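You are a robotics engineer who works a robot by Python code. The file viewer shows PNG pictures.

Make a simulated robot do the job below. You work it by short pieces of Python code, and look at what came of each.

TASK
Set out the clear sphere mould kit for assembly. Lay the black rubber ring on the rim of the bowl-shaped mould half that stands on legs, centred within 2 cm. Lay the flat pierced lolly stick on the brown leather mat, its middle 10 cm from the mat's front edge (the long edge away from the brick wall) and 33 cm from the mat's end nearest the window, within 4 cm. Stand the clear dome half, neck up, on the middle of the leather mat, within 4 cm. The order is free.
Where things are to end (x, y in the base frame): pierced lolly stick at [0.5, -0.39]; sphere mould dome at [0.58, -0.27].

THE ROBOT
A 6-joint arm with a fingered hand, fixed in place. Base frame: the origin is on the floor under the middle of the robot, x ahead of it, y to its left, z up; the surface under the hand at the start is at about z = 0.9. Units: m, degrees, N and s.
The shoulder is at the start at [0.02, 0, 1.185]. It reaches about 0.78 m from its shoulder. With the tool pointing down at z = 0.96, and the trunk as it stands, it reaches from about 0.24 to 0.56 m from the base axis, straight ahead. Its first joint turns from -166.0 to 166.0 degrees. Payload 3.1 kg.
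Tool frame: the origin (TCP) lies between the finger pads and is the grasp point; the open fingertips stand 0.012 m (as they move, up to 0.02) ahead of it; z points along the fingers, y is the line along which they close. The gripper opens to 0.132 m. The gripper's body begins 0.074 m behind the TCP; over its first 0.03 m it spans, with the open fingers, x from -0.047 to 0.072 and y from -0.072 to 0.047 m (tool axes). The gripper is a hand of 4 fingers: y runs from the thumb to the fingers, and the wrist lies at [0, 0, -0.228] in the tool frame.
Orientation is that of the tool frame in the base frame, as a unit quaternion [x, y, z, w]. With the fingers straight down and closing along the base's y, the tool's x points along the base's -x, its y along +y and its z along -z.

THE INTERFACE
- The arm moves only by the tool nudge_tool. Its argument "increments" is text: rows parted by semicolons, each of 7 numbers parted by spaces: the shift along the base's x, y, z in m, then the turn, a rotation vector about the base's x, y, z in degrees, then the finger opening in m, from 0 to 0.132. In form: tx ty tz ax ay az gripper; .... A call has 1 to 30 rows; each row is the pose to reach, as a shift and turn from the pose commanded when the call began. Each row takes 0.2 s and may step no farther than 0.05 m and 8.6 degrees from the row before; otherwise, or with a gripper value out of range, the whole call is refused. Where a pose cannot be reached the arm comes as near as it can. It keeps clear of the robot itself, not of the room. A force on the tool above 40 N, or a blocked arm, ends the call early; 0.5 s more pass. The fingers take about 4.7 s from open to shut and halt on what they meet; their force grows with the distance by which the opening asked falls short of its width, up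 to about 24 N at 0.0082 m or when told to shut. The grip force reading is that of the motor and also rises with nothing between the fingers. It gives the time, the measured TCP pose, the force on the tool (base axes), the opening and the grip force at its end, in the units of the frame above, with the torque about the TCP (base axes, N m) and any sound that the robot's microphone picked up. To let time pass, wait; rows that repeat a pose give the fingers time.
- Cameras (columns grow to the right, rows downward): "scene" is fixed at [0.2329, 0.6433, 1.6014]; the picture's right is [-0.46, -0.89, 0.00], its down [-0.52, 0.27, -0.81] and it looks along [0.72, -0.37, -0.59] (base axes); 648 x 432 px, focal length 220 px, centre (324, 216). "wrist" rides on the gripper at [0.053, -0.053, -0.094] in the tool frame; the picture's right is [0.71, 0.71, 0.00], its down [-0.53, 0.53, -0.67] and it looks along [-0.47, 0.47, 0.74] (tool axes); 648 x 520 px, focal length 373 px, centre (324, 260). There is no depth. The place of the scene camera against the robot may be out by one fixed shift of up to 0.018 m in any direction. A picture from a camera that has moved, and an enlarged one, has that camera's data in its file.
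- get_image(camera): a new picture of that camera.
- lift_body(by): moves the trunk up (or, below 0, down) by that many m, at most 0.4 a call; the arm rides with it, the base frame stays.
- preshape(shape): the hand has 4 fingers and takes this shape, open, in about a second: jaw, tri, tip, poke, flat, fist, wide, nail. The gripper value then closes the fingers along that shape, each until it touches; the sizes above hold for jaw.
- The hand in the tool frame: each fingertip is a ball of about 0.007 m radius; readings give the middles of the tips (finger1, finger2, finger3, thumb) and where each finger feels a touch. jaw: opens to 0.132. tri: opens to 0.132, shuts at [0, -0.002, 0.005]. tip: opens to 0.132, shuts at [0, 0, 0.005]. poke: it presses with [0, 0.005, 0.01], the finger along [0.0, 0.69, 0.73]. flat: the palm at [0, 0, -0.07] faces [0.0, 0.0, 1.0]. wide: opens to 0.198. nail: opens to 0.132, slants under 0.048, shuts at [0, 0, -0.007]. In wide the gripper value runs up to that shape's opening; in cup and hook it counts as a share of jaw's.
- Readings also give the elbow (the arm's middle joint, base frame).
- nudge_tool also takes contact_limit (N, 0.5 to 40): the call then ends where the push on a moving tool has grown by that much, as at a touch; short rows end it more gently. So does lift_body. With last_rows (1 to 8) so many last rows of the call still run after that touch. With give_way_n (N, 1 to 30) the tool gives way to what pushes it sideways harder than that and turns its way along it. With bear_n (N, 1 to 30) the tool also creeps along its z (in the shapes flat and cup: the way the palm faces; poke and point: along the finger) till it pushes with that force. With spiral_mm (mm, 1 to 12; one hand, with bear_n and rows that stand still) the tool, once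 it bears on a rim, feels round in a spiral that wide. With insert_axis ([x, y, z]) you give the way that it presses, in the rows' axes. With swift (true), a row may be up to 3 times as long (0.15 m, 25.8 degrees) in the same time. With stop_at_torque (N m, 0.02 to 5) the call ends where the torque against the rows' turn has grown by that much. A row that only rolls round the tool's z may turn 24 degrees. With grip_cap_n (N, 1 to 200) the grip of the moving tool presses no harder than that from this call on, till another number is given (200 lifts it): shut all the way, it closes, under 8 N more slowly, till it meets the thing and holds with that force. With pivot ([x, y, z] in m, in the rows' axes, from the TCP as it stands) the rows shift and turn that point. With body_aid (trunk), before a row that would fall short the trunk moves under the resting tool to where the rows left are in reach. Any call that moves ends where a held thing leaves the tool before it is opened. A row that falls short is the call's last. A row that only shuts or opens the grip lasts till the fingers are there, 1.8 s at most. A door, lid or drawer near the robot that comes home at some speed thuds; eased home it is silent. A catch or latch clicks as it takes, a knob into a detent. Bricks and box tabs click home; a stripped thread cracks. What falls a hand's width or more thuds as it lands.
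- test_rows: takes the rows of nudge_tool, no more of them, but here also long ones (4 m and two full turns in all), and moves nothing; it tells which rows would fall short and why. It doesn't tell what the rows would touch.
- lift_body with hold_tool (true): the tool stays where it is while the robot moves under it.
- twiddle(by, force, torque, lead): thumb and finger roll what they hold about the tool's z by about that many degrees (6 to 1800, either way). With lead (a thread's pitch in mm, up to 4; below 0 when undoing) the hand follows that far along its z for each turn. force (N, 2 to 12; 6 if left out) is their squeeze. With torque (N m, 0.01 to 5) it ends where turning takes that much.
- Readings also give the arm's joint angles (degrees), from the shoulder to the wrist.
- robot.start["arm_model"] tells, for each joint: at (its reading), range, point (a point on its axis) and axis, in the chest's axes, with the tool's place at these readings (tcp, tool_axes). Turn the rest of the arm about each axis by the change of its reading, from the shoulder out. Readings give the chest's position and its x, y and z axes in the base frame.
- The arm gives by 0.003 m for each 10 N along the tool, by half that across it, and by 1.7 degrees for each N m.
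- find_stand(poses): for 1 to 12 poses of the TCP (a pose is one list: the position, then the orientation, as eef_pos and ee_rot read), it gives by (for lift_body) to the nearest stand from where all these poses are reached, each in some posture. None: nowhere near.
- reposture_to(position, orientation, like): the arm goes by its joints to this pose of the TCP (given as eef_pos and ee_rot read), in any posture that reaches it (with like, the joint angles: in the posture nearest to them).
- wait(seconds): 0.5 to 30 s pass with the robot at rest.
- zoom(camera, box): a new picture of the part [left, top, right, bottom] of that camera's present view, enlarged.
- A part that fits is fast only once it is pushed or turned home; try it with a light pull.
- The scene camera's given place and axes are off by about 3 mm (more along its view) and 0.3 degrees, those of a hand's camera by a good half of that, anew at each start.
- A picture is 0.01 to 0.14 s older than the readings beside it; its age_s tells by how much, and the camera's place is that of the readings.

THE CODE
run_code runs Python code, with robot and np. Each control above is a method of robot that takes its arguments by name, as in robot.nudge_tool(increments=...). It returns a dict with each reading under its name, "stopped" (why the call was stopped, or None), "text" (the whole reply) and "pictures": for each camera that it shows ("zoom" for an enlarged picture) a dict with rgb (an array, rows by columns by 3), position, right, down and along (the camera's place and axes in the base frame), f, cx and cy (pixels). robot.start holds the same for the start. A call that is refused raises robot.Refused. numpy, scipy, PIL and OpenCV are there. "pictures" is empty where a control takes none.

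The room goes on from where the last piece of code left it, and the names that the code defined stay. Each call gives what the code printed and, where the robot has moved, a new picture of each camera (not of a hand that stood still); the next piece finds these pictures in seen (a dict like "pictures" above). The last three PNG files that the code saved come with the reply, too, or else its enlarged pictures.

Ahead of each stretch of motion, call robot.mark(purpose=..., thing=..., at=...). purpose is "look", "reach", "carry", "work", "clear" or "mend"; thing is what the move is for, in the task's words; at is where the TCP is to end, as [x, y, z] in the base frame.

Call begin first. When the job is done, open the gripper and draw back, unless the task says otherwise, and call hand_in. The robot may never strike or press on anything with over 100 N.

Request:
begin()

```text
The code runs in /workdir/runs/start0.
clock: 0.0
eef_pos: [0.3199, -0.2758, 1.2322]
ee_rot: [-0.001, 1.0, 0.0, 0.0]
force: [0.0, -0.8, 0.4]
wrist_torque: [-0.04, 0.02, 0.05]
opening: 0.1317
finger_force: 0.0
shape: jaw
fingertips: [[0.0716, 0.0008, 0.0045], [0.0004, 0.0722, 0.0049], [-0.0718, 0.0003, 0.0049], [-0.0002, -0.0732, 0.0048]]
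joint angles: [42.7, 22.7, 0.0, 67.2, 0.0, 90.1, -132.7]
elbow: [0.1206, -0.0939, 1.4256]
trunk travel left (down, up): [-0.309, 0.076]
chest position: [0.0006, -0.0017, 1.1837]
chest axes: [[1.0, 0.0, -0.0008], [0.0, 1.0, 0.0], [0.0008, 0.0, 1.0]]
at 0 s; pictures: scene, wrist
```

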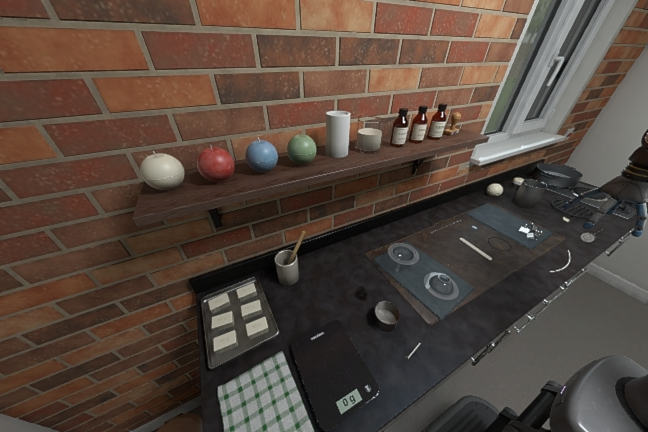

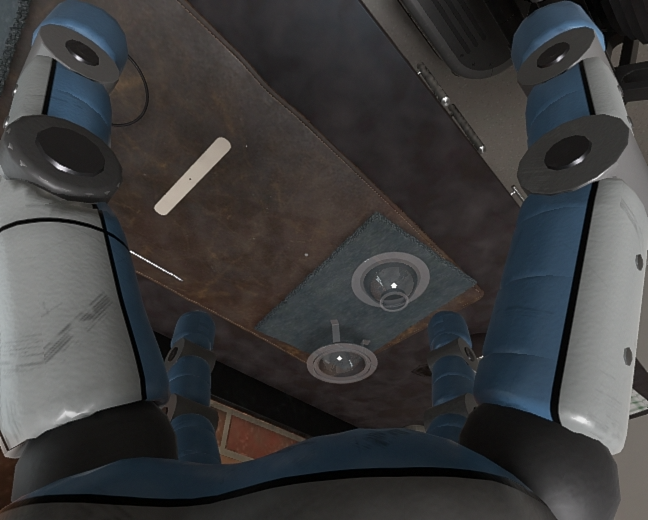

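```python
print(robot.start.keys())
print(robot.start['text'])
print(robot.start['arm_model'])
for k,p in robot.start['pictures'].items():
    print(k,{a:b for a,b in p.items() if a!='rgb'})
z1=robot.zoom(camera='scene',box=[360,190,560,330])
z2=robot.zoom(camera='scene',box=[375,230,483,310])
z3=robot.zoom(camera='wrist',box=[280,230,460,400])
```

```text
dict_keys(['stopped', 'text', 'clock', 'eef_pos', 'ee_rot', 'force', 'wrist_torque', 'opening', 'finger_force', 'shape', 'fingertips', 'joint angles', 'elbow', 'trunk travel left (down, up)', 'chest position', 'chest axes', 'pictures', 'arm_model'])
clock: 0.0
eef_pos: [0.3199, -0.2758, 1.2322]
ee_rot: [-0.001, 1.0, 0.0, 0.0]
force: [0.0, -0.8, 0.4]
wrist_torque: [-0.04, 0.02, 0.05]
opening: 0.1317
finger_force: 0.0
shape: jaw
fingertips: [[0.0716, 0.0008, 0.0045], [0.0004, 0.0722, 0.0049], [-0.0718, 0.0003, 0.0049], [-0.0002, -0.0732, 0.0048]]
joint angles: [42.7, 22.7, 0.0, 67.2, 0.0, 90.1, -132.7]
elbow: [0.1206, -0.0939, 1.4256]
trunk travel left (down, up): [-0.309, 0.076]
chest position: [0.0006, -0.0017, 1.1837]
chest axes: [[1.0, 0.0, -0.0008], [0.0, 1.0, 0.0], [0.0008, 0.0, 1.0]]
{'at': [42.74, 22.66, 0.0, 67.22, -0.01, 90.12, -132.74], 'range': [[-164.0, 164.0], [-84.0, 118.0], [0.0, 0.0], [2.0, 147.0], [-164.0, 164.0], [-115.0, 115.0], [-172.0, 172.0]], 'point': [[0.0191, 0.0, -0.1504], [0.019, 0.0, 0.0007], [0.0423, -0.0216, 0.0768], [0.1193, -0.0929, 0.2413], [0.1828, -0.1516, 0.2752], [0.3178, -0.2763, 0.2757], [0.3178, -0.2763, 0.2057]], 'axis': [[0.0008, 0.0, -1.0], [0.6786, 0.7345, 0.0006], [0.0, 0.0, 0.0], [0.6786, 0.7345, 0.0006], [0.7345, -0.6786, 0.0027], [0.6786, 0.7345, 0.0005], [0.0008, -0.0001, -1.0]], 'slides': [False, False, False, False, False, False, False], 'tcp': [0.3179, -0.2763, 0.0478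], 'tool_axes': [[-1.0, 0.0, -0.0008], [0.0, 1.0, -0.0001], [0.0008, -0.0001, -1.0]]}
scene {'position': array([0.2329, 0.6433, 1.6014]), 'right': array([-0.4596, -0.8881,  0.    ]), 'down': array([-0.5245,  0.2714, -0.807 ]), 'along': array([ 0.7168, -0.3709, -0.5905]), 'f': 219.7, 'cx': 324.0, 'cy': 216.0, 'age_s': 0.039}
wrist {'position': array([ 0.268 , -0.3307,  1.3232]), 'right': array([-7.069e-01,  7.073e-01,  3.000e-04]), 'down': array([0.5262, 0.5256, 0.6684]), 'along': array([ 0.4726,  0.4726, -0.7438]), 'f': 373.1, 'cx': 324.0, 'cy': 260.0, 'age_s': 0.039}
at 0 s; pictures: 002_zoom.png, 003_zoom.png, 004_zoom.png
```

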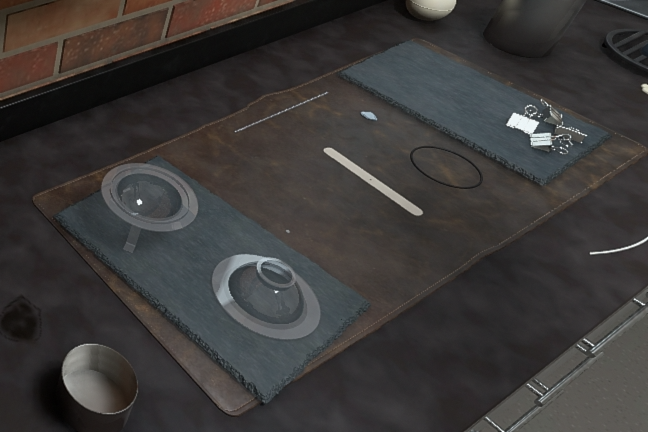

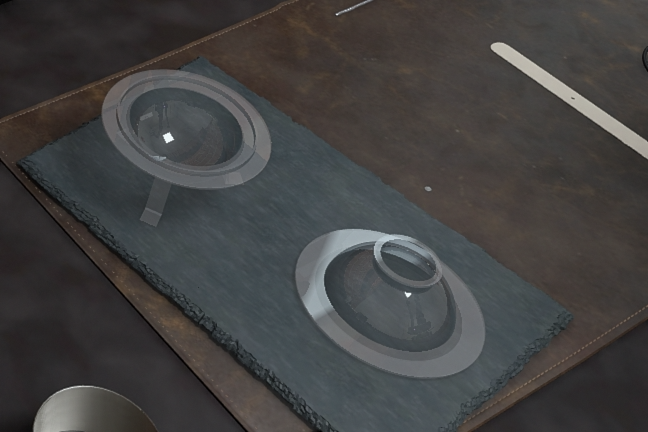

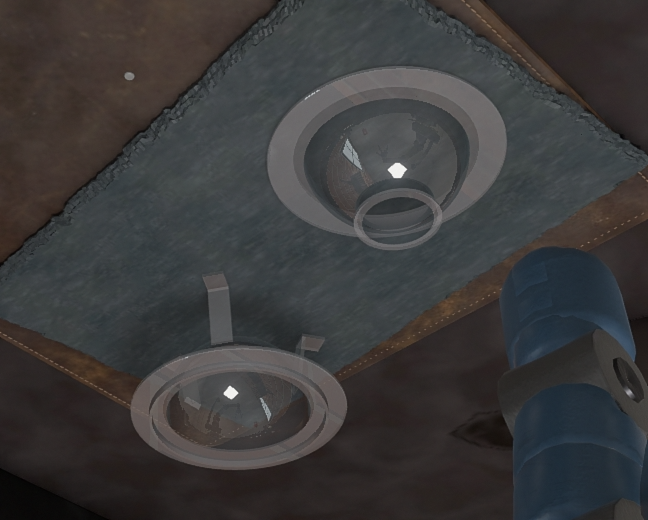

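```python
from PIL import Image
import cv2
def P(z): return z['pictures']['zoom'] if 'pictures' in z else z
def ray(p,u,v):
    d=np.array(p['along'])+np.array(p['right'])*(u-p['cx'])/p['f']+np.array(p['down'])*(v-p['cy'])/p['f']
    return np.array(p['position']),d/np.linalg.norm(d)
def onz(p,u,v,z):
    o,d=ray(p,u,v); return o+d*(z-o[2])/d[2]
def proj(p,X):
    d=np.array(X)-p['position']; z=d@p['along']
    return np.stack([p['cx']+p['f']*(d@p['right'])/z,p['cy']+p['f']*(d@p['down'])/z],-1)
def tri(*obs):
    A=np.zeros((3,3));b=np.zeros(3);R=[]
    for p,u,v in obs:
        o,d=ray(p,u,v);M=np.eye(3)-np.outer(d,d);A+=M;b+=M@o;R.append((o,M))
    X=np.linalg.solve(A,b)
    return X.round(4),[round(float(np.linalg.norm(M@(X-o))),4) for o,M in R]
for z in (z1,z2,z3): print({a:b for a,b in P(z).items() if a!='rgb'})
z4=robot.zoom(camera='scene',box=[440,210,530,270])
z5=robot.zoom(camera='wrist',box=[80,40,300,240])
z6=robot.zoom(camera='wrist',box=[100,220,300,380])
```

```text
{'position': array([0.2329, 0.6433, 1.6014]), 'right': array([-0.4596, -0.8881,  0.    ]), 'down': array([-0.5245,  0.2714, -0.807 ]), 'along': array([ 0.7168, -0.3709, -0.5905]), 'f': 677.8, 'cx': -95.7, 'cy': 80.2, 'age_s': 0.039}
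{'position': array([0.2329, 0.6433, 1.6014]), 'right': array([-0.4596, -0.8881,  0.    ]), 'down': array([-0.5245,  0.2714, -0.807 ]), 'along': array([ 0.7168, -0.3709, -0.5905]), 'f': 1186.2, 'cx': -243.0, 'cy': -75.6, 'age_s': 0.039}
{'position': array([ 0.268 , -0.3307,  1.3232]), 'right': array([-7.069e-01,  7.073e-01,  3.000e-04]), 'down': array([0.5262, 0.5256, 0.6684]), 'along': array([ 0.4726,  0.4726, -0.7438]), 'f': 1141.1, 'cx': 183.3, 'cy': 91.8, 'age_s': 0.039}
at 0 s; pictures: 005_zoom.png, 006_zoom.png, 007_zoom.png
```

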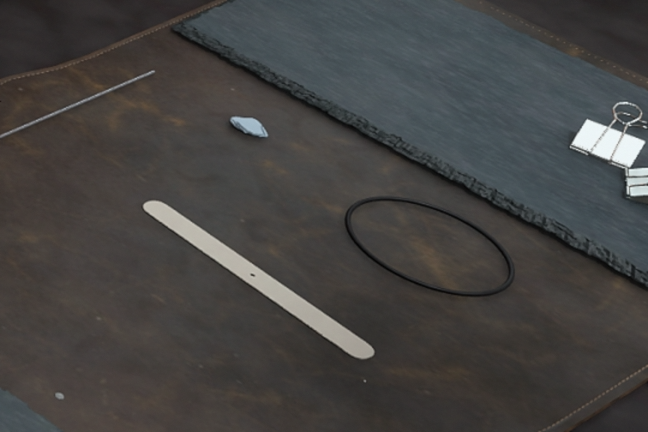

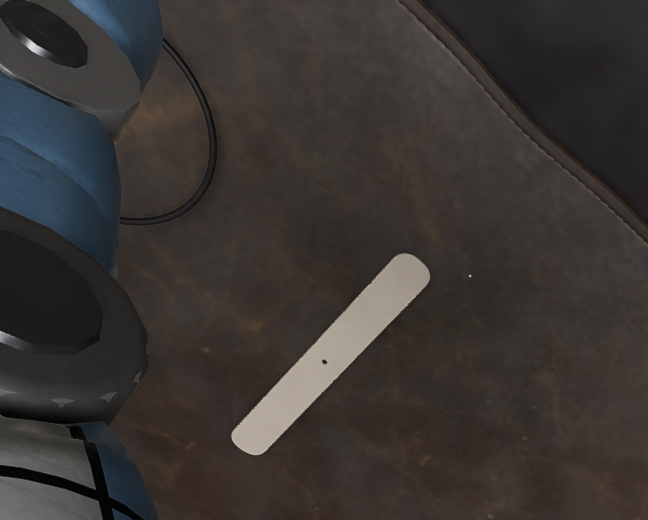

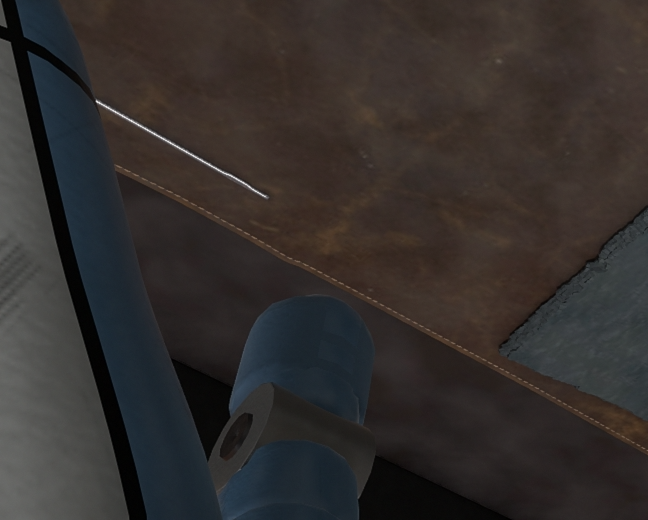

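```python
Z1,Z2,Z3,Z4,Z5,Z6=[P(z) for z in (z1,z2,z3,z4,z5,z6)]
print('hole',tri((Z4,253,274.5),(Z5,324.5,362)))
print('crumb',tri((Z4,364.5,381),(Z5,469.7,275.7)))
print('dot',tri((Z2,428,189),(Z3,129,76)))
print('needle end',tri((Z2,336,14),(Z6,268,197)))
print('neck',tri((Z2,407.5,261),(Z3,398,218)))
print('dome flange',tri((Z2,390,303),(Z3,387,153)))
print('bowl rim',tri((Z2,187,129),(Z3,239,407)))
for z in (0.9,0.905):
  print(z)
  for n,p,u,v in [('hole',Z4,253,274.5),('hole',Z5,324.5,362),('crumb',Z4,364.5,381),('crumb',Z5,469.7,275.7),('dot',Z2,428,189),('dot',Z3,129,76),('needle',Z2,336,14),('needle',Z6,268,197),
     ('s1',Z4,146,203),('s1',Z5,238,449),('s2',Z4,371,356),('s2',Z5,421,260),('ring',Z4,430,246),
     ('mat',Z1,32,197),('mat',Z1,230,418),('mat',Z1,650,146),('mat',Z1,418,38),('slate2',Z4,172,30),('slate2',Z4,648,288),('stone',Z4,250,128)]:
    print(n,onz(p,u,v,z).round(4))
```

```text
hole (array([ 0.5522, -0.2814,  0.9073]), [0.0019, 0.0019])
crumb (array([ 0.4686, -0.2583,  0.9052]), [0.0018, 0.0018])
dot (array([ 0.542 , -0.0918,  0.9058]), [0.0021, 0.0021])
needle end (array([ 0.7174, -0.1935,  0.9076]), [0.0019, 0.0019])
neck (array([0.4825, 0.03  , 0.9587]), [0.0017, 0.0017])
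dome flange (array([0.4811, 0.0295, 0.9159]), [0.0022, 0.0022])
bowl rim (array([0.6344, 0.0814, 0.9687]), [0.0025, 0.0025])
0.9
hole [ 0.5535 -0.2895  0.9   ]
hole [ 0.5596 -0.2807  0.9   ]
crumb [ 0.4684 -0.2638  0.9   ]
crumb [ 0.4732 -0.2574  0.9   ]
dot [ 0.5422 -0.0965  0.9   ]
dot [ 0.5484 -0.0881  0.9   ]
needle [ 0.7205 -0.2007  0.9   ]
needle [ 0.7285 -0.1908  0.9   ]
s1 [ 0.6281 -0.2902  0.9   ]
s1 [ 0.637  -0.2852  0.9   ]
s2 [ 0.4784 -0.2867  0.9   ]
s2 [ 0.4827 -0.2777  0.9   ]
ring [ 0.5178 -0.4144  0.9   ]
mat [0.7519 0.1708 0.9   ]
mat [0.3986 0.1753 0.9   ]
mat [ 0.4009 -0.7427  0.9   ]
mat [ 0.7537 -0.734   0.9   ]
slate2 [ 0.7477 -0.4846  0.9   ]
slate2 [ 0.4335 -0.4957  0.9   ]
stone [ 0.6461 -0.4255  0.9   ]
0.905
hole [ 0.5512 -0.2828  0.905 ]
hole [ 0.5561 -0.2812  0.905 ]
crumb [ 0.4667 -0.2573  0.905 ]
crumb [ 0.4707 -0.2583  0.905 ]
dot [ 0.54   -0.0913  0.905 ]
dot [ 0.5451 -0.091   0.905 ]
needle [ 0.717  -0.1947  0.905 ]
needle [ 0.723  -0.1925  0.905 ]
s1 [ 0.6253 -0.2836  0.905 ]
s1 [ 0.6326 -0.2857  0.905 ]
s2 [ 0.4767 -0.28    0.905 ]
s2 [ 0.4802 -0.2783  0.905 ]
ring [ 0.5158 -0.4069  0.905 ]
mat [0.7482 0.1742 0.905 ]
mat [0.3974 0.1786 0.905 ]
mat [ 0.3997 -0.7328  0.905 ]
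mat [ 0.75   -0.7242  0.905 ]
slate2 [ 0.7441 -0.4766  0.905 ]
slate2 [ 0.4321 -0.4876  0.905 ]
stone [ 0.6431 -0.4178  0.905 ]
at 0 s; pictures: none, as the robot has not moved
```

```python
from scipy.spatial.transform import Rotation as Rot
from scipy.optimize import least_squares
def circ(pts):
    pts=np.array(pts)[:,:2]
    r=least_squares(lambda c:np.linalg.norm(pts-c[:2],axis=1)-c[2],[*pts.mean(0),0.04],loss='soft_l1',f_scale=0.001)
    return r.x.round(4),np.std(r.fun).round(4)
g=Z4['rgb'].astype(float).mean(2)
m=np.zeros_like(g,np.uint8); cv2.ellipse(m,((430,246),(180,80),22),1,14)
vv,uu=np.nonzero((m>0)&(g<22))
print('ring scene',len(vv),circ([onz(Z4,u+.5,v+.5,0.907) for u,v in zip(uu,vv)]))
print('ring wrist',circ([onz(Z5,u,v,0.907) for u,v in [(166,43),(190,74),(206,108),(213,145),(209,178),(193,202),(165,217),(140,221),(123,220)]]))
print('bowl outer',circ([onz(Z3,u,v,0.9687) for u,v in [(131,410),(240,346),(347,405),(240,469),(160,368),(320,368),(160,449),(320,446)]]))
print('bowl inner',circ([onz(Z3,u,v,0.9687) for u,v in [(149,412),(240,362),(329,408),(240,457)]]))
print('bowl inner2',circ([onz(Z3,u,v,0.9687) for u,v in [(166,412),(240,371),(312,408),(240,450)]]))
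print('dome flange',circ([onz(Z3,u,v,0.916) for u,v in [(267,160),(390,66),(507,145),(350,236),(300,100),(480,92)]]))
print('dome neck',circ([onz(Z3,u,v,0.9587) for u,v in [(354,220),(398,188),(442,216),(398,250)]]))
z7=robot.zoom(camera='scene',box=[540,120,648,260])
z8=robot.zoom(camera='wrist',box=[400,290,500,420])
```

```text
ring scene 553 (array([ 0.5159, -0.4027,  0.0437]), np.float64(0.0005))
ring wrist (array([ 0.52  , -0.4069,  0.0442]), np.float64(0.0002))
bowl outer (array([0.6411, 0.086 , 0.0602]), np.float64(0.0008))
bowl inner (array([0.6413, 0.0862, 0.0489]), np.float64(0.0013))
bowl inner2 (array([0.6414, 0.0866, 0.0402]), np.float64(0.0005))
dome flange (array([0.4863, 0.0322, 0.0606]), np.float64(0.0006))
dome neck (array([0.4854, 0.0316, 0.0216]), np.float64(0.0007))
at 0 s; pictures: 008_zoom.png, 009_zoom.png
```

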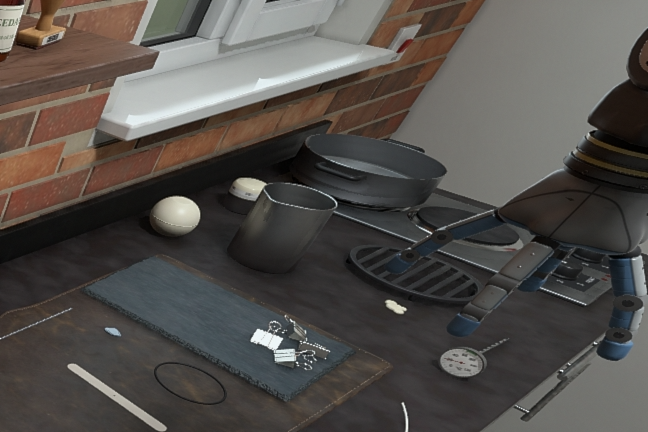

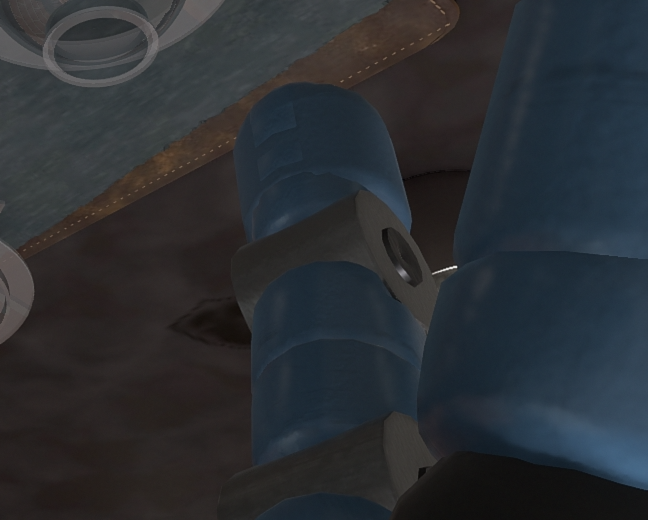

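```python
SH=np.array([0.0196,-0.0017])
R0=Rot.from_quat([0,1,0,0])
def ori(yaw,lean,az=None):
    # yaw about z of the downward tool; then lean so fingers point outward along azimuth az
    if az is None: az=yaw
    a=np.radians(az); ax=np.array([np.sin(a),-np.cos(a),0])
    return Rot.from_rotvec(ax*np.radians(lean))*Rot.from_euler('z',yaw,degrees=True)*R0
def azim(p): return np.degrees(np.arctan2(p[1]-SH[1],p[0]-SH[0]))
print(ori(0,20).as_matrix().round(2))
for n,p in [('ring near',[0.486,-0.379,0.91]),('ring mid',[0.52,-0.407,0.91]),('ring left',[0.52,-0.363,0.91]),('stick',[0.555,-0.281,0.91]),('stick near',[0.51,-0.279,0.91]),('stick T',[0.5,-0.39,0.91]),('bowl near',[0.596,0.08,0.975]),('bowl',[0.64,0.085,0.975]),('dome T',[0.58,-0.27,0.94])]:
    out=[]
    for lean in (0,4,8,12,14,16,18,20,22,24,26,28,30):
        r=robot.find_stand(poses=[list(p)+ori(azim(p),lean).as_quat().tolist()])
        if r.get('by') is not None: out.append((lean,r['by']))
    print(n,np.linalg.norm(np.array(p[:2])-SH).round(3),out)
print(r)
```

```text
[[-0.94  0.    0.34]
 [ 0.    1.    0.  ]
 [-0.34  0.   -0.94]]
ring near 0.6 [(22, 0.0), (24, 0.0), (26, 0.0), (28, -0.1), (30, -0.1)]
ring mid 0.644 []
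ring left 0.617 [(26, -0.1), (28, -0.1), (30, -0.1)]
stick 0.604 [(22, -0.1), (24, 0.0), (26, 0.0), (28, -0.1), (30, -0.1)]
stick near 0.563 [(12, 0.0), (14, 0.0), (16, 0.0), (18, 0.0), (20, 0.0), (22, 0.0), (24, 0.0), (26, 0.0), (28, -0.1), (30, -0.1)]
stick T 0.618 [(26, -0.1), (28, -0.1), (30, -0.1)]
bowl near 0.582 [(16, 0.0), (18, 0.0), (20, 0.0), (22, 0.0), (24, 0.0), (26, 0.0), (28, 0.0), (30, 0.0)]
bowl 0.626 [(28, 0.0), (30, 0.0)]
dome T 0.621 [(28, 0.0), (30, 0.0)]
{'stopped': None, 'text': 'by: 0.0', 'by': 0.0, 'pictures': {}}
at 0 s; pictures: scene, wrist
```

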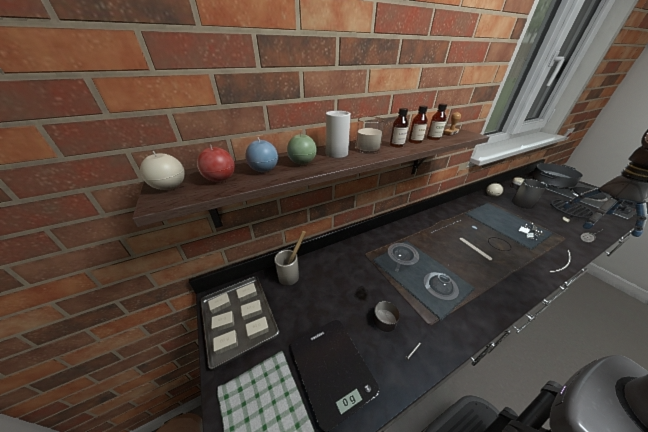

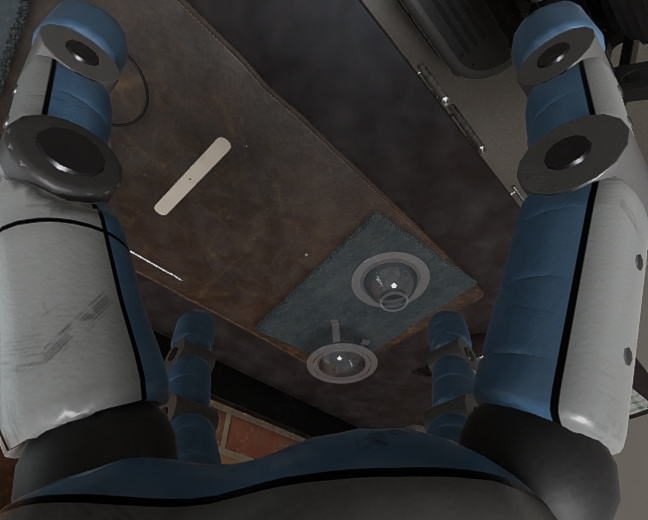

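```python
cur_p=np.array(robot.start['eef_pos']); cur_R=Rot.from_quat(robot.start['ee_rot']); cur_g=0.132
def row(p,R,g):
    d=np.array(p)-cur_p; rv=(R*cur_R.inv()).as_rotvec(degrees=True)
    return ' '.join(f'{x:.5f}' for x in [*d,*rv,g])
for n,p in [('ring near',[0.486,-0.379,0.91]),('ring mid',[0.52,-0.407,0.91]),('stick near',[0.495,-0.279,0.91])]:
    for lean in {'ring near':(10,12,14,16,18),'ring mid':(22,24,26,28,30),'stick near':(0,2,4,6)}[n]:
        r=robot.test_rows(increments=row(p,ori(azim(p),lean),0.05))
        print(n,lean,r['text'])
```

```text
ring near 10 would fall short: row 1 (row 1: the arm is stretched; short by 0.027 m and 3.0 degrees; no clear posture reaches the last pose from here; it does with the tool turned by [-9.0, -12.0, 0.0] degrees about the base axes; with body_aid the robot looks for a place from which the rows are in reach)
fingertips at the last pose, as now bent (base frame): [[0.431, -0.335, 0.892], [0.531, -0.324, 0.905], [0.541, -0.425, 0.917], [0.44, -0.437, 0.904]]
ring near 12 would fall short: row 1 (row 1: the arm is stretched; short by 0.011 m and 1.0 degrees; no clear posture reaches the last pose from here; it does with the tool turned by [-9.0, -12.0, 0.0] degrees about the base axes; with body_aid the robot looks for a place from which the rows are in reach)
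fingertips at the last pose, as now bent (base frame): [[0.431, -0.336, 0.89], [0.531, -0.324, 0.905], [0.541, -0.425, 0.92], [0.44, -0.437, 0.905]]
ring near 14 every row is in reach
fingertips at the last pose, as now bent (base frame): [[0.432, -0.336, 0.887], [0.531, -0.324, 0.905], [0.54, -0.424, 0.922], [0.44, -0.437, 0.905]]
ring near 16 every row is in reach
fingertips at the last pose, as now bent (base frame): [[0.432, -0.337, 0.885], [0.532, -0.324, 0.905], [0.54, -0.424, 0.924], [0.44, -0.437, 0.905]]
ring near 18 every row is in reach
fingertips at the last pose, as now bent (base frame): [[0.433, -0.337, 0.882], [0.532, -0.325, 0.905], [0.539, -0.424, 0.927], [0.44, -0.437, 0.905]]
ring mid 22 would fall short: row 1 (row 1: the arm is stretched; short by 0.029 m and 3.0 degrees; no clear posture reaches the last pose from here; it does with the tool turned by [-19.0, -23.0, 0.0] degrees about the base axes; with body_aid the robot looks for a place from which the rows are in reach)
fingertips at the last pose, as now bent (base frame): [[0.469, -0.367, 0.878], [0.566, -0.353, 0.905], [0.572, -0.451, 0.932], [0.474, -0.465, 0.905]]
ring mid 24 would fall short: row 1 (row 1: the arm is stretched; short by 0.013 m and 1.0 degrees; no clear posture reaches the last pose from here; it does with the tool turned by [-9.0, -12.0, 0.0] degrees about the base axes; with body_aid the robot looks for a place from which the rows are in reach)
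fingertips at the last pose, as now bent (base frame): [[0.47, -0.367, 0.876], [0.566, -0.353, 0.905], [0.572, -0.45, 0.934], [0.475, -0.465, 0.905]]
ring mid 26 every row is in reach
fingertips at the last pose, as now bent (base frame): [[0.471, -0.368, 0.873], [0.566, -0.353, 0.905], [0.571, -0.45, 0.937], [0.475, -0.466, 0.905]]
ring mid 28 every row is in reach
fingertips at the last pose, as now bent (base frame): [[0.472, -0.369, 0.871], [0.566, -0.353, 0.905], [0.57, -0.449, 0.939], [0.475, -0.466, 0.905]]
ring mid 30 every row is in reach
fingertips at the last pose, as now bent (base frame): [[0.473, -0.37, 0.869], [0.566, -0.353, 0.905], [0.569, -0.448, 0.941], [0.475, -0.466, 0.905]]
stick near 0 would fall short: row 1 (row 1: the arm is stretched; short by 0.005 m and 0.0 degrees; the last pose is in reach with the trunk moved by -0.05 m; with body_aid the robot looks for a place from which the rows are in reach)
fingertips at the last pose, as now bent (base frame): [[0.432, -0.243, 0.904], [0.53, -0.217, 0.904], [0.556, -0.316, 0.904], [0.457, -0.342, 0.904]]
stick near 2 every row is in reach
fingertips at the last pose, as now bent (base frame): [[0.432, -0.243, 0.902], [0.531, -0.217, 0.904], [0.556, -0.316, 0.907], [0.457, -0.343, 0.904]]
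stick near 4 every row is in reach
fingertips at the last pose, as now bent (base frame): [[0.432, -0.243, 0.899], [0.531, -0.218, 0.904], [0.556, -0.316, 0.909], [0.457, -0.343, 0.904]]
stick near 6 every row is in reach
fingertips at the last pose, as now bent (base frame): [[0.433, -0.244, 0.897], [0.531, -0.218, 0.904], [0.556, -0.316, 0.912], [0.458, -0.343, 0.904]]
at 0 s; pictures: scene, wrist
```

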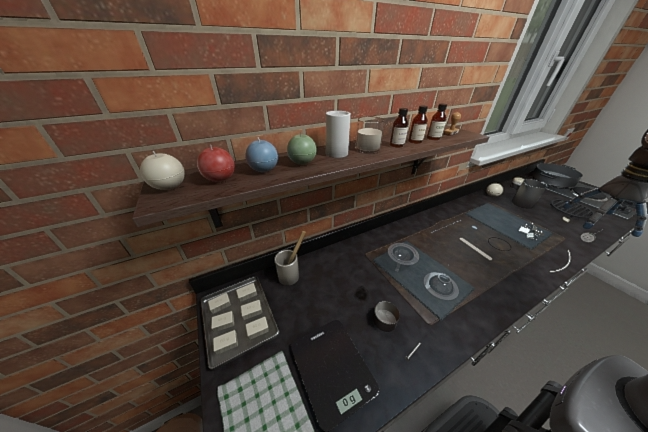

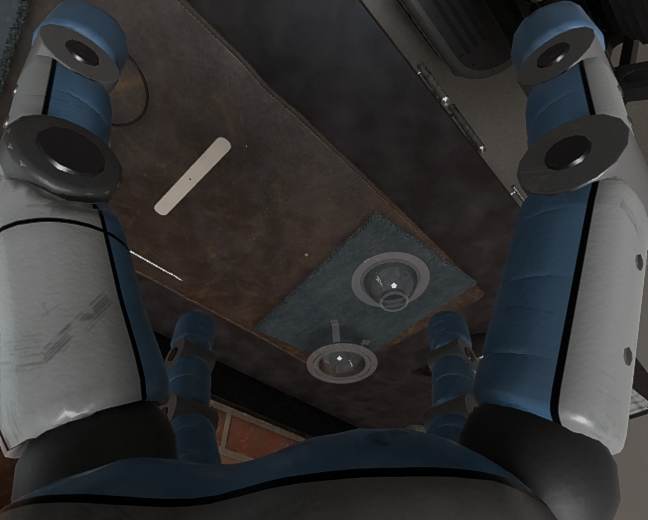

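```python
robot.mark(purpose='reach',thing='black rubber ring',at=[0.50,-0.37,0.91])
r=robot.preshape(shape='nail'); print(r['text'])
z7=robot.zoom(camera='scene',box=[540,120,648,260])
```

```text
clock: 0.9
eef_pos: [0.3198, -0.2756, 1.2324]
ee_rot: [-0.001, 1.0, 0.0, 0.0]
force: [0.0, -0.4, -0.7]
wrist_torque: [0.0, -0.02, 0.01]
opening: 0.1318
finger_force: 0.0
shape: nail
fingertips: [[0.0935, -0.0005, -0.0065], [0.0004, 0.0722, 0.0049], [-0.0942, 0.0003, -0.0077], [-0.0002, -0.0732, 0.0048]]
joint angles: [42.7, 22.6, 0.0, 67.2, 0.0, 90.2, -132.7]
elbow: [0.121, -0.0945, 1.4246]
trunk travel left (down, up): [-0.309, 0.076]
chest position: [0.0006, -0.0016, 1.1837]
chest axes: [[1.0, 0.0, -0.0008], [0.0, 1.0, 0.0], [0.0008, 0.0, 1.0]]
at 1 s; pictures: scene, wrist, 144_zoom.png
```

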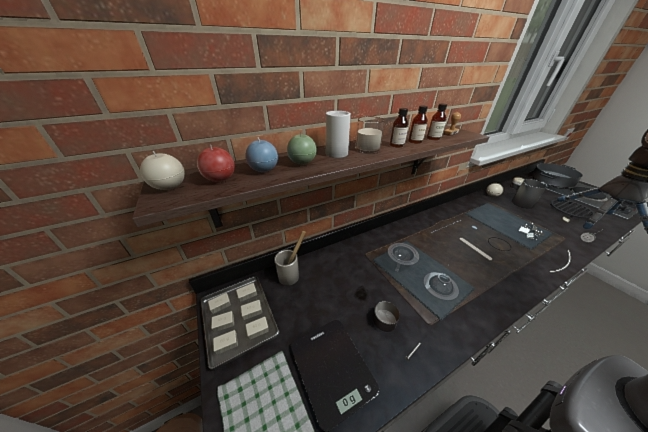

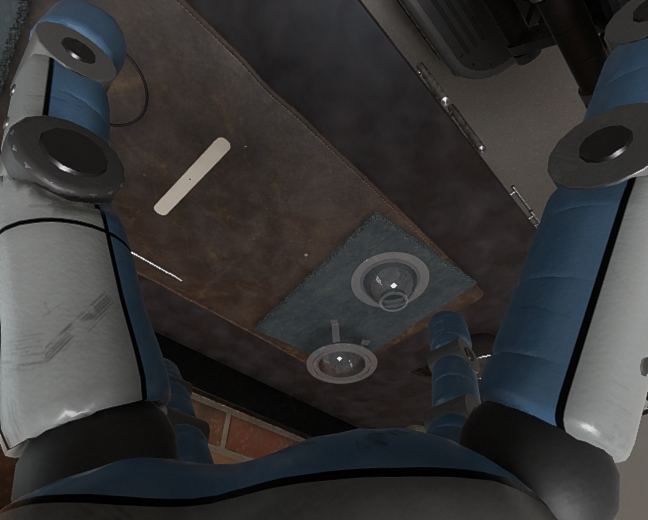

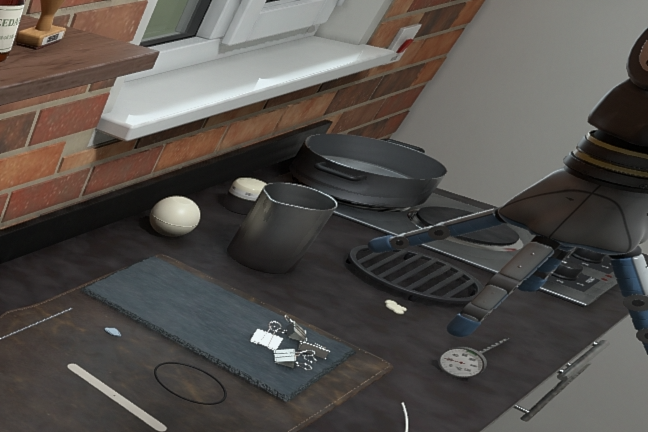

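```python
from scipy.spatial.transform import Slerp
from scipy.interpolate import CubicSpline
LOG=[]
def show(r):
    print({k:r[k] for k in r if k not in('text','pictures','chest axes','elbow')})
def send(poses,**kw):
    global cur_p,cur_R,cur_g
    r=robot.nudge_tool(increments='; '.join(row(*q) for q in poses),**kw)
    LOG.append(r)
    if r['stopped'] or 'bear_n' in kw or 'short' in r['text']:
        cur_p=np.array(r['eef_pos']); 
        Rm=Rot.from_quat(r['ee_rot'])
        cur_R=poses[-1][1] if (poses[-1][1]*Rm.inv()).magnitude()<np.radians(0.7) else Rm
    else:
        cur_p=np.array(poses[-1][0],float); cur_R=poses[-1][1]
    cur_g=poses[-1][2]
    print(r['text']); return r
def path(pts,R,g,n,rot_span=(0,1),ease=True):
    # bezier through control points, eased
    C=np.array([cur_p]+[np.array(p,float) for p in pts]); 
    def bez(t):
        Q=C.copy()
        while len(Q)>1: Q=Q[:-1]*(1-t)+Q[1:]*t
        return Q[0]
    T=np.linspace(0,1,400); B=np.array([bez(t) for t in T]); S=np.r_[0,np.cumsum(np.linalg.norm(np.diff(B,axis=0),axis=1))]+T*1e-9; S/=S[-1]
    sl=Slerp([0,1],Rot.concatenate([cur_R,R])); out=[]
    for i in range(1,n+1):
        s=i/n
        if ease: s=0.35*s+0.65*(3*s*s-2*s**3)
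        a=np.clip((s-rot_span[0])/(rot_span[1]-rot_span[0]),0,1)
        out.append((bez(np.interp(s,S,T)),sl(a),g))
    return out
def check(poses):
    p,R=cur_p,cur_R; md=ma=0
    for q in poses:
        md=max(md,np.linalg.norm(q[0]-p)); ma=max(ma,np.degrees((q[1]*R.inv()).magnitude())); p,R=q[0],q[1]
    t=robot.test_rows(increments='; '.join(row(*q) for q in poses))['text']
    print('max step',round(md,4),round(ma,2),t); return md<=0.05 and ma<=8.6 and t.startswith('every')
ringC=np.array([0.519,-0.4065]); az=azim(ringC); er=np.array([np.cos(np.radians(az)),np.sin(np.radians(az)),0])
pin=np.r_[ringC,0.907]-0.044*er
Rr=ori(az-90,15,az)
hov=pin+[0,0,0.045]
print(az,pin,Rr.as_matrix().round(2))
ps=path([hov+[-0.02,0.016,0.13],hov],Rr,0.016,24,rot_span=(0,0.95))
if check(ps):
    robot.mark(purpose='reach',thing='black rubber ring',at=pin.round(3).tolist())
    r=send(ps)
```

```text
-39.027280155141916 [ 0.48481877 -0.37879362  0.907     ] [[ 0.63  0.75  0.2 ]
 [ 0.78 -0.61 -0.16]
 [-0.    0.26 -0.97]]
max step 0.0191 7.52 every row is in reach
fingertips at the last pose, as now bent (base frame): [[0.542, -0.305, 0.958], [0.539, -0.424, 0.965], [0.423, -0.451, 0.958], [0.43, -0.336, 0.928]]
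clock: 6.8
eef_pos: [0.4851, -0.3783, 0.9528]
ee_rot: [0.895, 0.425, 0.057, 0.121]
force: [-0.1, 0.1, 0.1]
wrist_torque: [0.01, 0.06, -0.03]
opening: 0.016
finger_force: 0.0
shape: nail
fingertips: [[0.0947, 0.0001, -0.0086], [0.0001, 0.0143, -0.0068], [-0.0946, -0.0002, -0.008], [-0.0004, -0.015, -0.0072]]
joint angles: [39.2, 73.3, 0.0, 36.1, -0.1, 55.2, 0.0]
elbow: [0.2303, -0.1721, 1.2307]
joints allow a turn about the tool's z of: [170.0, -170.0]
trunk travel left (down, up): [-0.309, 0.076]
chest position: [0.0011, -0.002, 1.1837]
chest axes: [[1.0, 0.0, -0.0013], [0.0, 1.0, 0.0002], [0.0013, -0.0002, 1.0]]
at 7 s; pictures: scene, wrist
```

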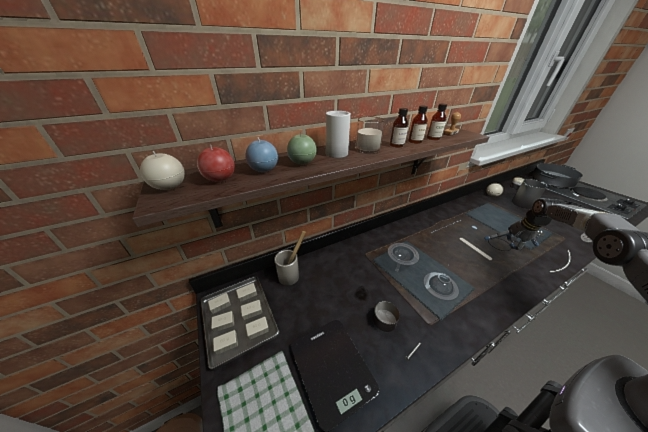

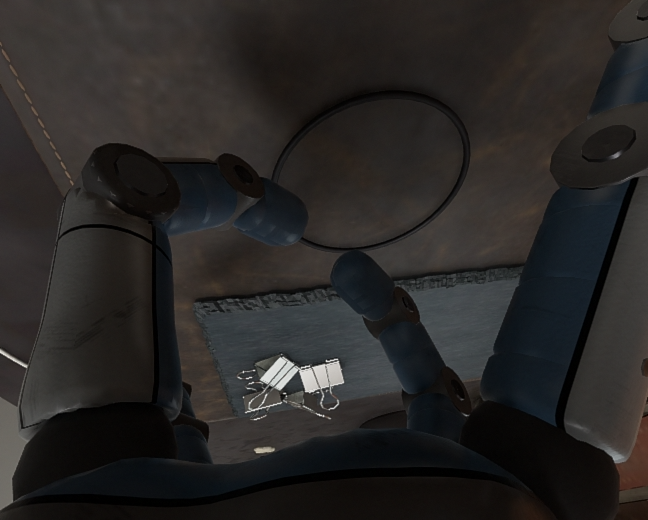

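```python
W1=seen['wrist']; rW1=r
def save(p,name,gain=1.0,gamma=0.6,marks=None):
    im=(255*np.clip(p['rgb']/255*gain,0,1)**gamma).astype(np.uint8).copy()
    if marks is not None:
        for X in marks:
            u,v=proj(p,X); cv2.circle(im,(int(round(u-.5)),int(round(v-.5))),1,(255,0,0),-1)
    Image.fromarray(im).save(name)
A1=P(robot.zoom(camera='wrist',box=[220,160,420,330]))
A2=P(robot.zoom(camera='wrist',box=[250,70,490,270]))
A3=P(robot.zoom(camera='scene',box=[475,205,565,265]))
Rm=Rot.from_quat(r['ee_rot']); tips=np.array(r['eef_pos'])+Rm.apply(r['fingertips'])
th=np.linspace(0,2*np.pi,60); ringpts=np.c_[ringC[0]+0.044*np.cos(th),ringC[1]+0.044*np.sin(th),0*th+0.907]
save(A1,'a1.png',marks=tips); save(A2,'a2.png',marks=ringpts); save(A3,'a3.png',marks=tips)
```

```text
at 7 s; pictures: a1.png, a2.png, a3.png
```

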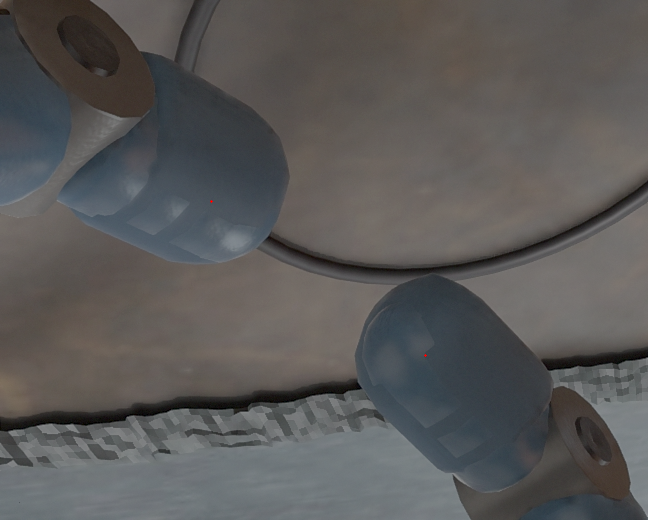

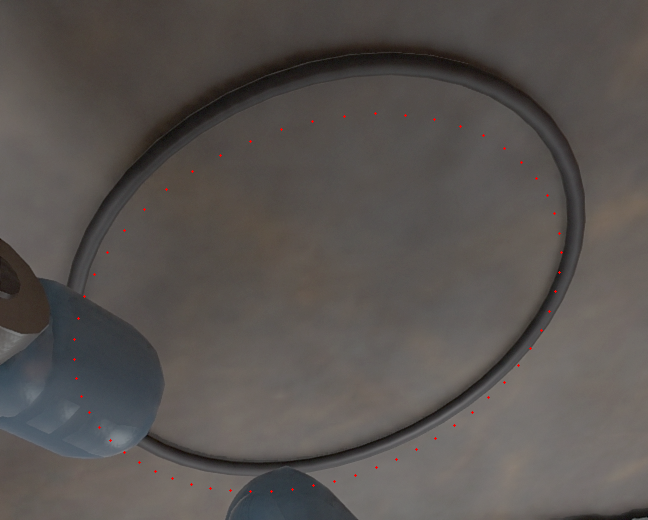

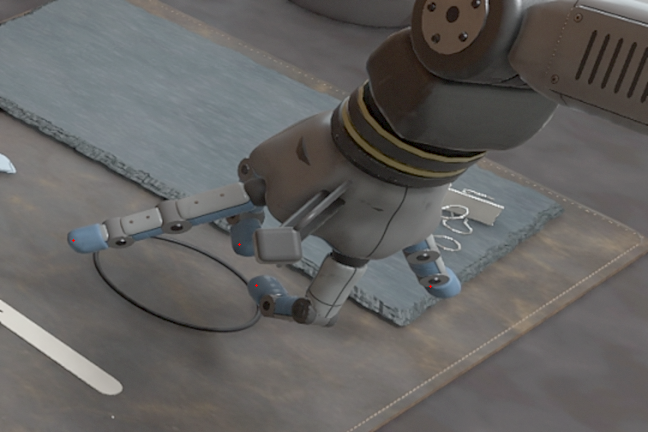

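```python
print(A1['rgb'].shape,{a:b for a,b in A1.items() if a!='rgb'},proj(A1,tips))
def save(p,name,gain=1.0,gamma=0.6,marks=None):
    im=(255*np.clip(p['rgb']/255*gain,0,1)**gamma).astype(np.uint8).copy()
    if marks is not None:
        for X in marks:
            u,v=proj(p,X); cv2.drawMarker(im,(int(round(u-.5)),int(round(v-.5))),(255,0,0),cv2.MARKER_CROSS,9,1)
    Image.fromarray(im).save(name)
o2=[(78,275),(92,236),(125,186),(180,136),(250,95),(320,71),(390,63),(460,72),(520,104),(558,150),(574,210),(567,270),(537,330),(490,379),(430,420),(370,447),(320,462),(240,467),(190,459),(150,443)]
o1=[(166,43),(190,74),(206,108),(213,145),(209,178),(193,202),(165,217),(140,221),(123,220)]
for z in (0.903,0.907,0.910,0.913,0.916):
    print(z,circ([onz(A2,u,v,z) for u,v in o2]),circ([onz(Z5,u,v,z) for u,v in o1]),circ([onz(Z4,u+.5,v+.5,z) for u,v in zip(uu,vv)]))
def toolpt(p,r,u,v,x):
    Rm=Rot.from_quat(r['ee_rot']);o,d=ray(p,u,v);o=Rm.inv().apply(o-np.array(r['eef_pos']));d=Rm.inv().apply(d)
    return (o+d*(x-o[0])/d[0]).round(4)
print('cam in tool',Rm.inv().apply(W1['position']-np.array(r['eef_pos'])))
for x in (0.008,0.01,0.012):
    print(x,'mid',toolpt(W1,r,142,174,x),'dist',toolpt(W1,r,245,175,x),'f2 dist',toolpt(W1,r,409,304,x),'f2 mid',toolpt(W1,r,458,389,x))
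print('tips',toolpt(A1,r,205,178,0),toolpt(A1,r,425,348,0))
save(A1,'a1.png',marks=tips)
```

```text
(520, 648, 3) {'position': array([ 0.4611, -0.2902,  1.0285]), 'right': array([0.9762, 0.1174, 0.1823]), 'down': array([-0.0725, -0.6161,  0.7842]), 'along': array([ 0.2044, -0.7788, -0.593 ]), 'f': 1141.1, 'cx': 336.2, 'cy': 305.9, 'age_s': 0.051} [[1463.21163146 -554.33313206]
 [ 425.81850629  355.59514118]
 [-156.42619233  654.13494756]
 [ 211.2727094   201.14301782]]
0.903 (array([ 0.5203, -0.4023,  0.0452]), np.float64(0.0002)) (array([ 0.5224, -0.4076,  0.0446]), np.float64(0.0002)) (array([ 0.5175, -0.4088,  0.044 ]), np.float64(0.0005))
0.907 (array([ 0.5184, -0.3987,  0.0438]), np.float64(0.0002)) (array([ 0.52  , -0.4069,  0.0442]), np.float64(0.0002)) (array([ 0.5159, -0.4027,  0.0437]), np.float64(0.0005))
0.91 (array([ 0.517 , -0.396 ,  0.0427]), np.float64(0.0002)) (array([ 0.5182, -0.4063,  0.0439]), np.float64(0.0002)) (array([ 0.5146, -0.3982,  0.0435]), np.float64(0.0005))
0.913 (array([ 0.5156, -0.3933,  0.0416]), np.float64(0.0002)) (array([ 0.5163, -0.4058,  0.0436]), np.float64(0.0002)) (array([ 0.5134, -0.3937,  0.0433]), np.float64(0.0005))
0.916 (array([ 0.5142, -0.3907,  0.0405]), np.float64(0.0002)) (array([ 0.5145, -0.4052,  0.0433]), np.float64(0.0002)) (array([ 0.5122, -0.3892,  0.0431]), np.float64(0.0005))
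cam in tool [ 0.05303664 -0.05154073 -0.09272954]
0.008 mid [ 0.008  -0.0513 -0.0349] dist [ 0.008  -0.0337 -0.0127] f2 dist [ 0.008   0.0319 -0.0125] f2 mid [ 0.008   0.0504 -0.0348]
0.01 mid [ 0.01   -0.0513 -0.0375] dist [ 0.01   -0.0345 -0.0163] f2 dist [ 0.01    0.0282 -0.016 ] f2 mid [ 0.01    0.0458 -0.0374]
0.012 mid [ 0.012  -0.0513 -0.0401] dist [ 0.012  -0.0353 -0.0198] f2 dist [ 0.012   0.0245 -0.0196] f2 mid [ 0.012   0.0413 -0.0399]
tips [ 0.     -0.0163 -0.0052] [ 0.      0.0144 -0.0055]
at 7 s; pictures: a1.png
```

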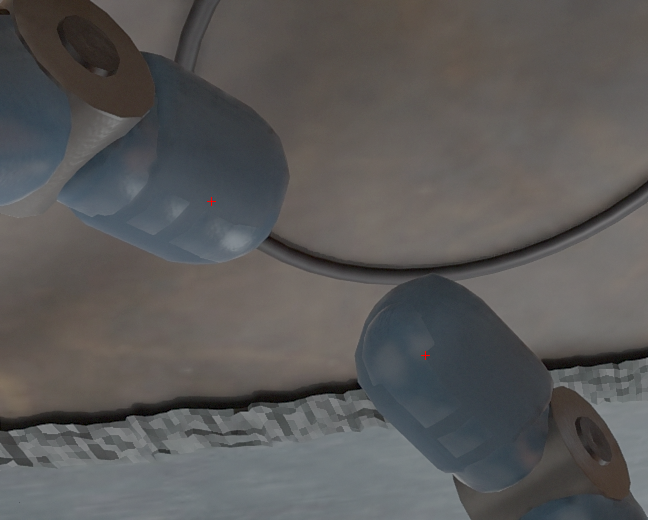

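```python
ringC=np.array([0.5194,-0.401]); az=azim(ringC); er=np.array([np.cos(np.radians(az)),np.sin(np.radians(az)),0])
pin=np.r_[ringC,0.905]-0.0444*er
Rr=ori(az-90,13.5,az)
ps=path([pin+[0,0,0.016]],Rr,0.016,4,ease=False)+[(pin+[0,0,h],Rr,0.016) for h in np.arange(0.014,-0.0041,-0.002)]
if check(ps): r=send(ps,contact_limit=2.0)
B1=P(robot.zoom(camera='wrist',box=[220,160,420,330]))
B3=P(robot.zoom(camera='scene',box=[480,220,552,268]))
save(B1,'b1.png'); save(B3,'b3.png')
```

```text
max step 0.0079 0.39 every row is in reach
fingertips at the last pose, as now bent (base frame): [[0.542, -0.299, 0.908], [0.493, -0.381, 0.911], [0.423, -0.447, 0.908], [0.471, -0.364, 0.904]]
clock: 10.4
eef_pos: [0.4838, -0.3742, 0.9061]
ee_rot: [0.895, 0.431, 0.05, 0.105]
force: [0.5, -0.2, 0.3]
wrist_torque: [-0.01, 0.02, 0.0]
opening: 0.016
finger_force: 0.0
shape: nail
fingertips: [[0.0947, 0.0001, -0.0086], [0.0001, 0.0143, -0.0068], [-0.0946, -0.0002, -0.008], [-0.0004, -0.015, -0.0072]]
touch: [-, -, -, [0.0006, -0.0336, -0.0057]]
joint angles: [38.9, 81.7, 0.0, 28.6, 0.1, 56.3, -0.3]
elbow: [0.2357, -0.1744, 1.1913]
joints allow a turn about the tool's z of: [170.0, -170.0]
trunk travel left (down, up): [-0.309, 0.076]
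chest position: [0.001, -0.0019, 1.1837]
chest axes: [[1.0, 0.0, -0.0012], [0.0, 1.0, 0.0002], [0.0012, -0.0002, 1.0]]
stopped in row 13: the force on the tool changed by as much as was asked; the commanded pose now lies on the row's line, as far along as the tool got
at 10 s; pictures: scene, wrist, b1.png, b3.png
```

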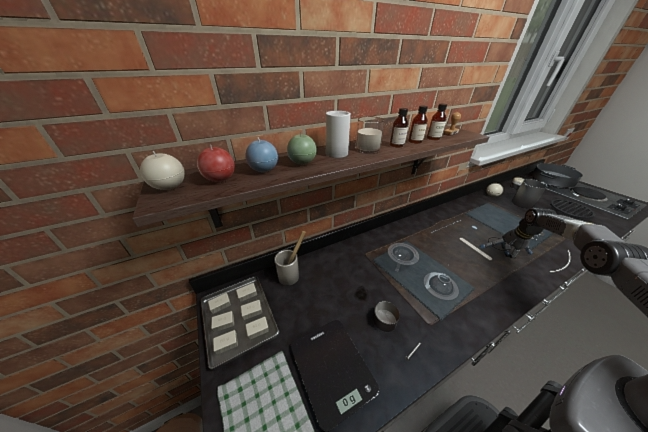

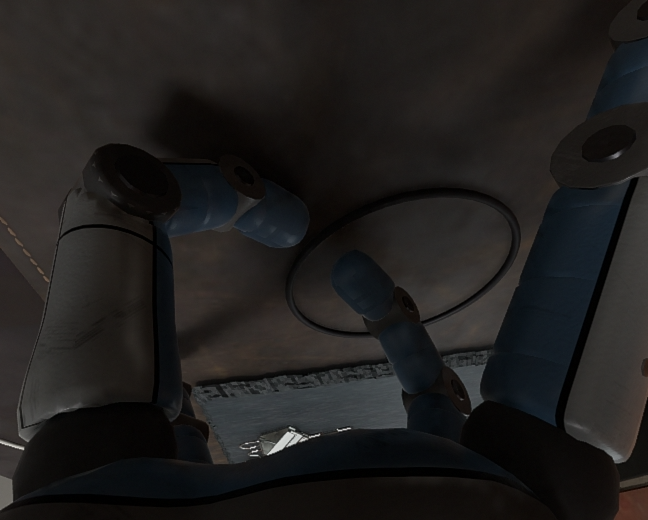

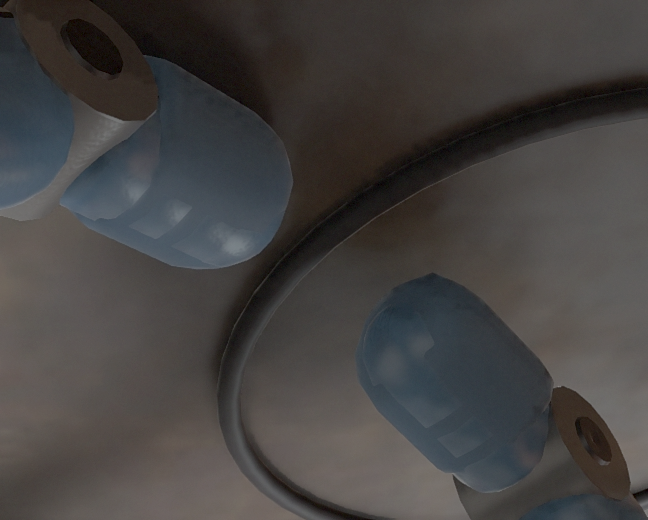

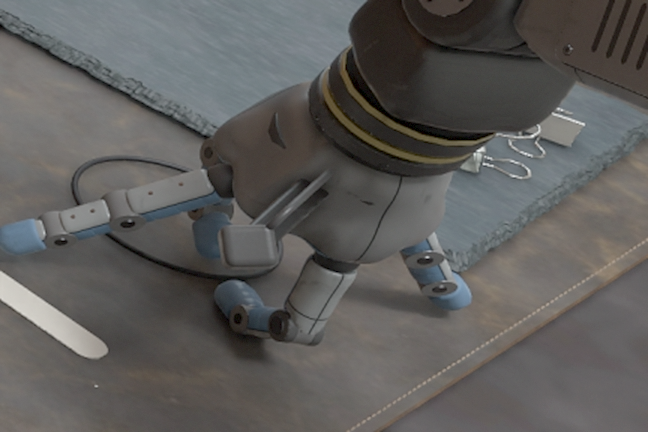

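```python
rB=r; W2=seen['wrist']
o3=[(640,104),(560,117),(480,145),(400,184),(340,224),(290,268),(250,322),(231,385),(238,440),(275,492),(320,516)]
o3w=[(440,191),(480,196),(508,215),(516,240),(503,272),(470,299),(435,319)]
for z in (0.9033,0.9043,0.9053,0.9063):
    c,s=circ([onz(B1,u,v,z) for u,v in o3]+[onz(W2,u,v,z) for u,v in o3w]); c2,_=circ([onz(A2,u,v,z) for u,v in o2])
    near=np.r_[c[:2],z]-c[2]*er
    print(z,c,s,c2,'cord in tool',Rot.from_quat(r['ee_rot']).inv().apply(near-np.array(r['eef_pos'])).round(4))
B2=P(robot.zoom(camera='wrist',box=[270,195,390,295])); save(B2,'b2.png',gain=2,gamma=0.6)
```

```text
0.9033 [ 0.5207 -0.4028  0.0455] 0.0004 [ 0.5202 -0.402   0.0451] cord in tool [0.0007 0.0005 0.003 ]
0.9043 [ 0.5199 -0.4014  0.0449] 0.0004 [ 0.5197 -0.4011  0.0447] cord in tool [ 0.0013 -0.0001  0.0018]
0.9053 [ 0.5192 -0.3999  0.0444] 0.0004 [ 0.5192 -0.4002  0.0444] cord in tool [ 0.002  -0.0009  0.0006]
0.9063 [ 0.5185 -0.3985  0.0438] 0.0004 [ 0.5187 -0.3993  0.044 ] cord in tool [ 0.0027 -0.0014 -0.0005]
at 10 s; pictures: b2.png
```

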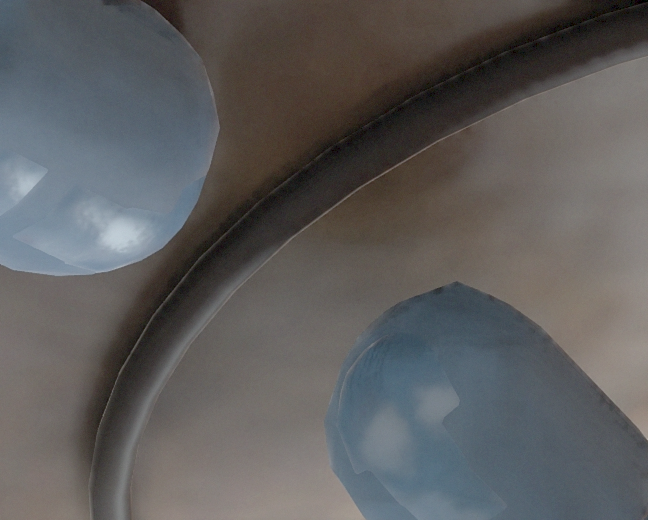

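```python
ps=[(cur_p.copy(),cur_R,0.007)]*6+[(cur_p.copy(),cur_R,0.0)]*3
r=send(ps,bear_n=3,grip_cap_n=5)
C1=P(robot.zoom(camera='wrist',box=[250,180,410,310])); save(C1,'c1.png',gain=2)
C3=P(robot.zoom(camera='scene',box=[480,220,552,268])); save(C3,'c3.png')
```

```text
clock: 13.7
eef_pos: [0.484, -0.3752, 0.905]
ee_rot: [0.895, 0.431, 0.049, 0.106]
force: [-0.5, 0.2, 4.1]
mean force: [-0.42, 0.42, 2.43]
wrist_torque: [0.01, 0.0, -0.01]
opening: 0.0
finger_force: 4.2
shape: nail
fingertips: [[0.0894, 0.0001, -0.0042], [-0.0005, 0.0066, -0.0073], [-0.0905, -0.0009, -0.004], [0.0006, -0.0032, -0.0073]]
touch: [[0.0895, -0.0011, 0.0009], [0.0011, 0.0024, -0.0022], [-0.0907, -0.0013, 0.0012], [0.0006, -0.0002, -0.0021]]
joint angles: [39.0, 82.2, 0.0, 28.0, 0.0, 56.2, -0.3]
elbow: [0.2349, -0.174, 1.1881]
joints allow a turn about the tool's z of: [170.0, -170.0]
trunk travel left (down, up): [-0.309, 0.076]
chest position: [0.0007, -0.0017, 1.1838]
chest axes: [[1.0, 0.0, -0.0009], [0.0, 1.0, 0.0], [0.0009, 0.0, 1.0]]
at 14 s; pictures: scene, wrist, c1.png, c3.png
```

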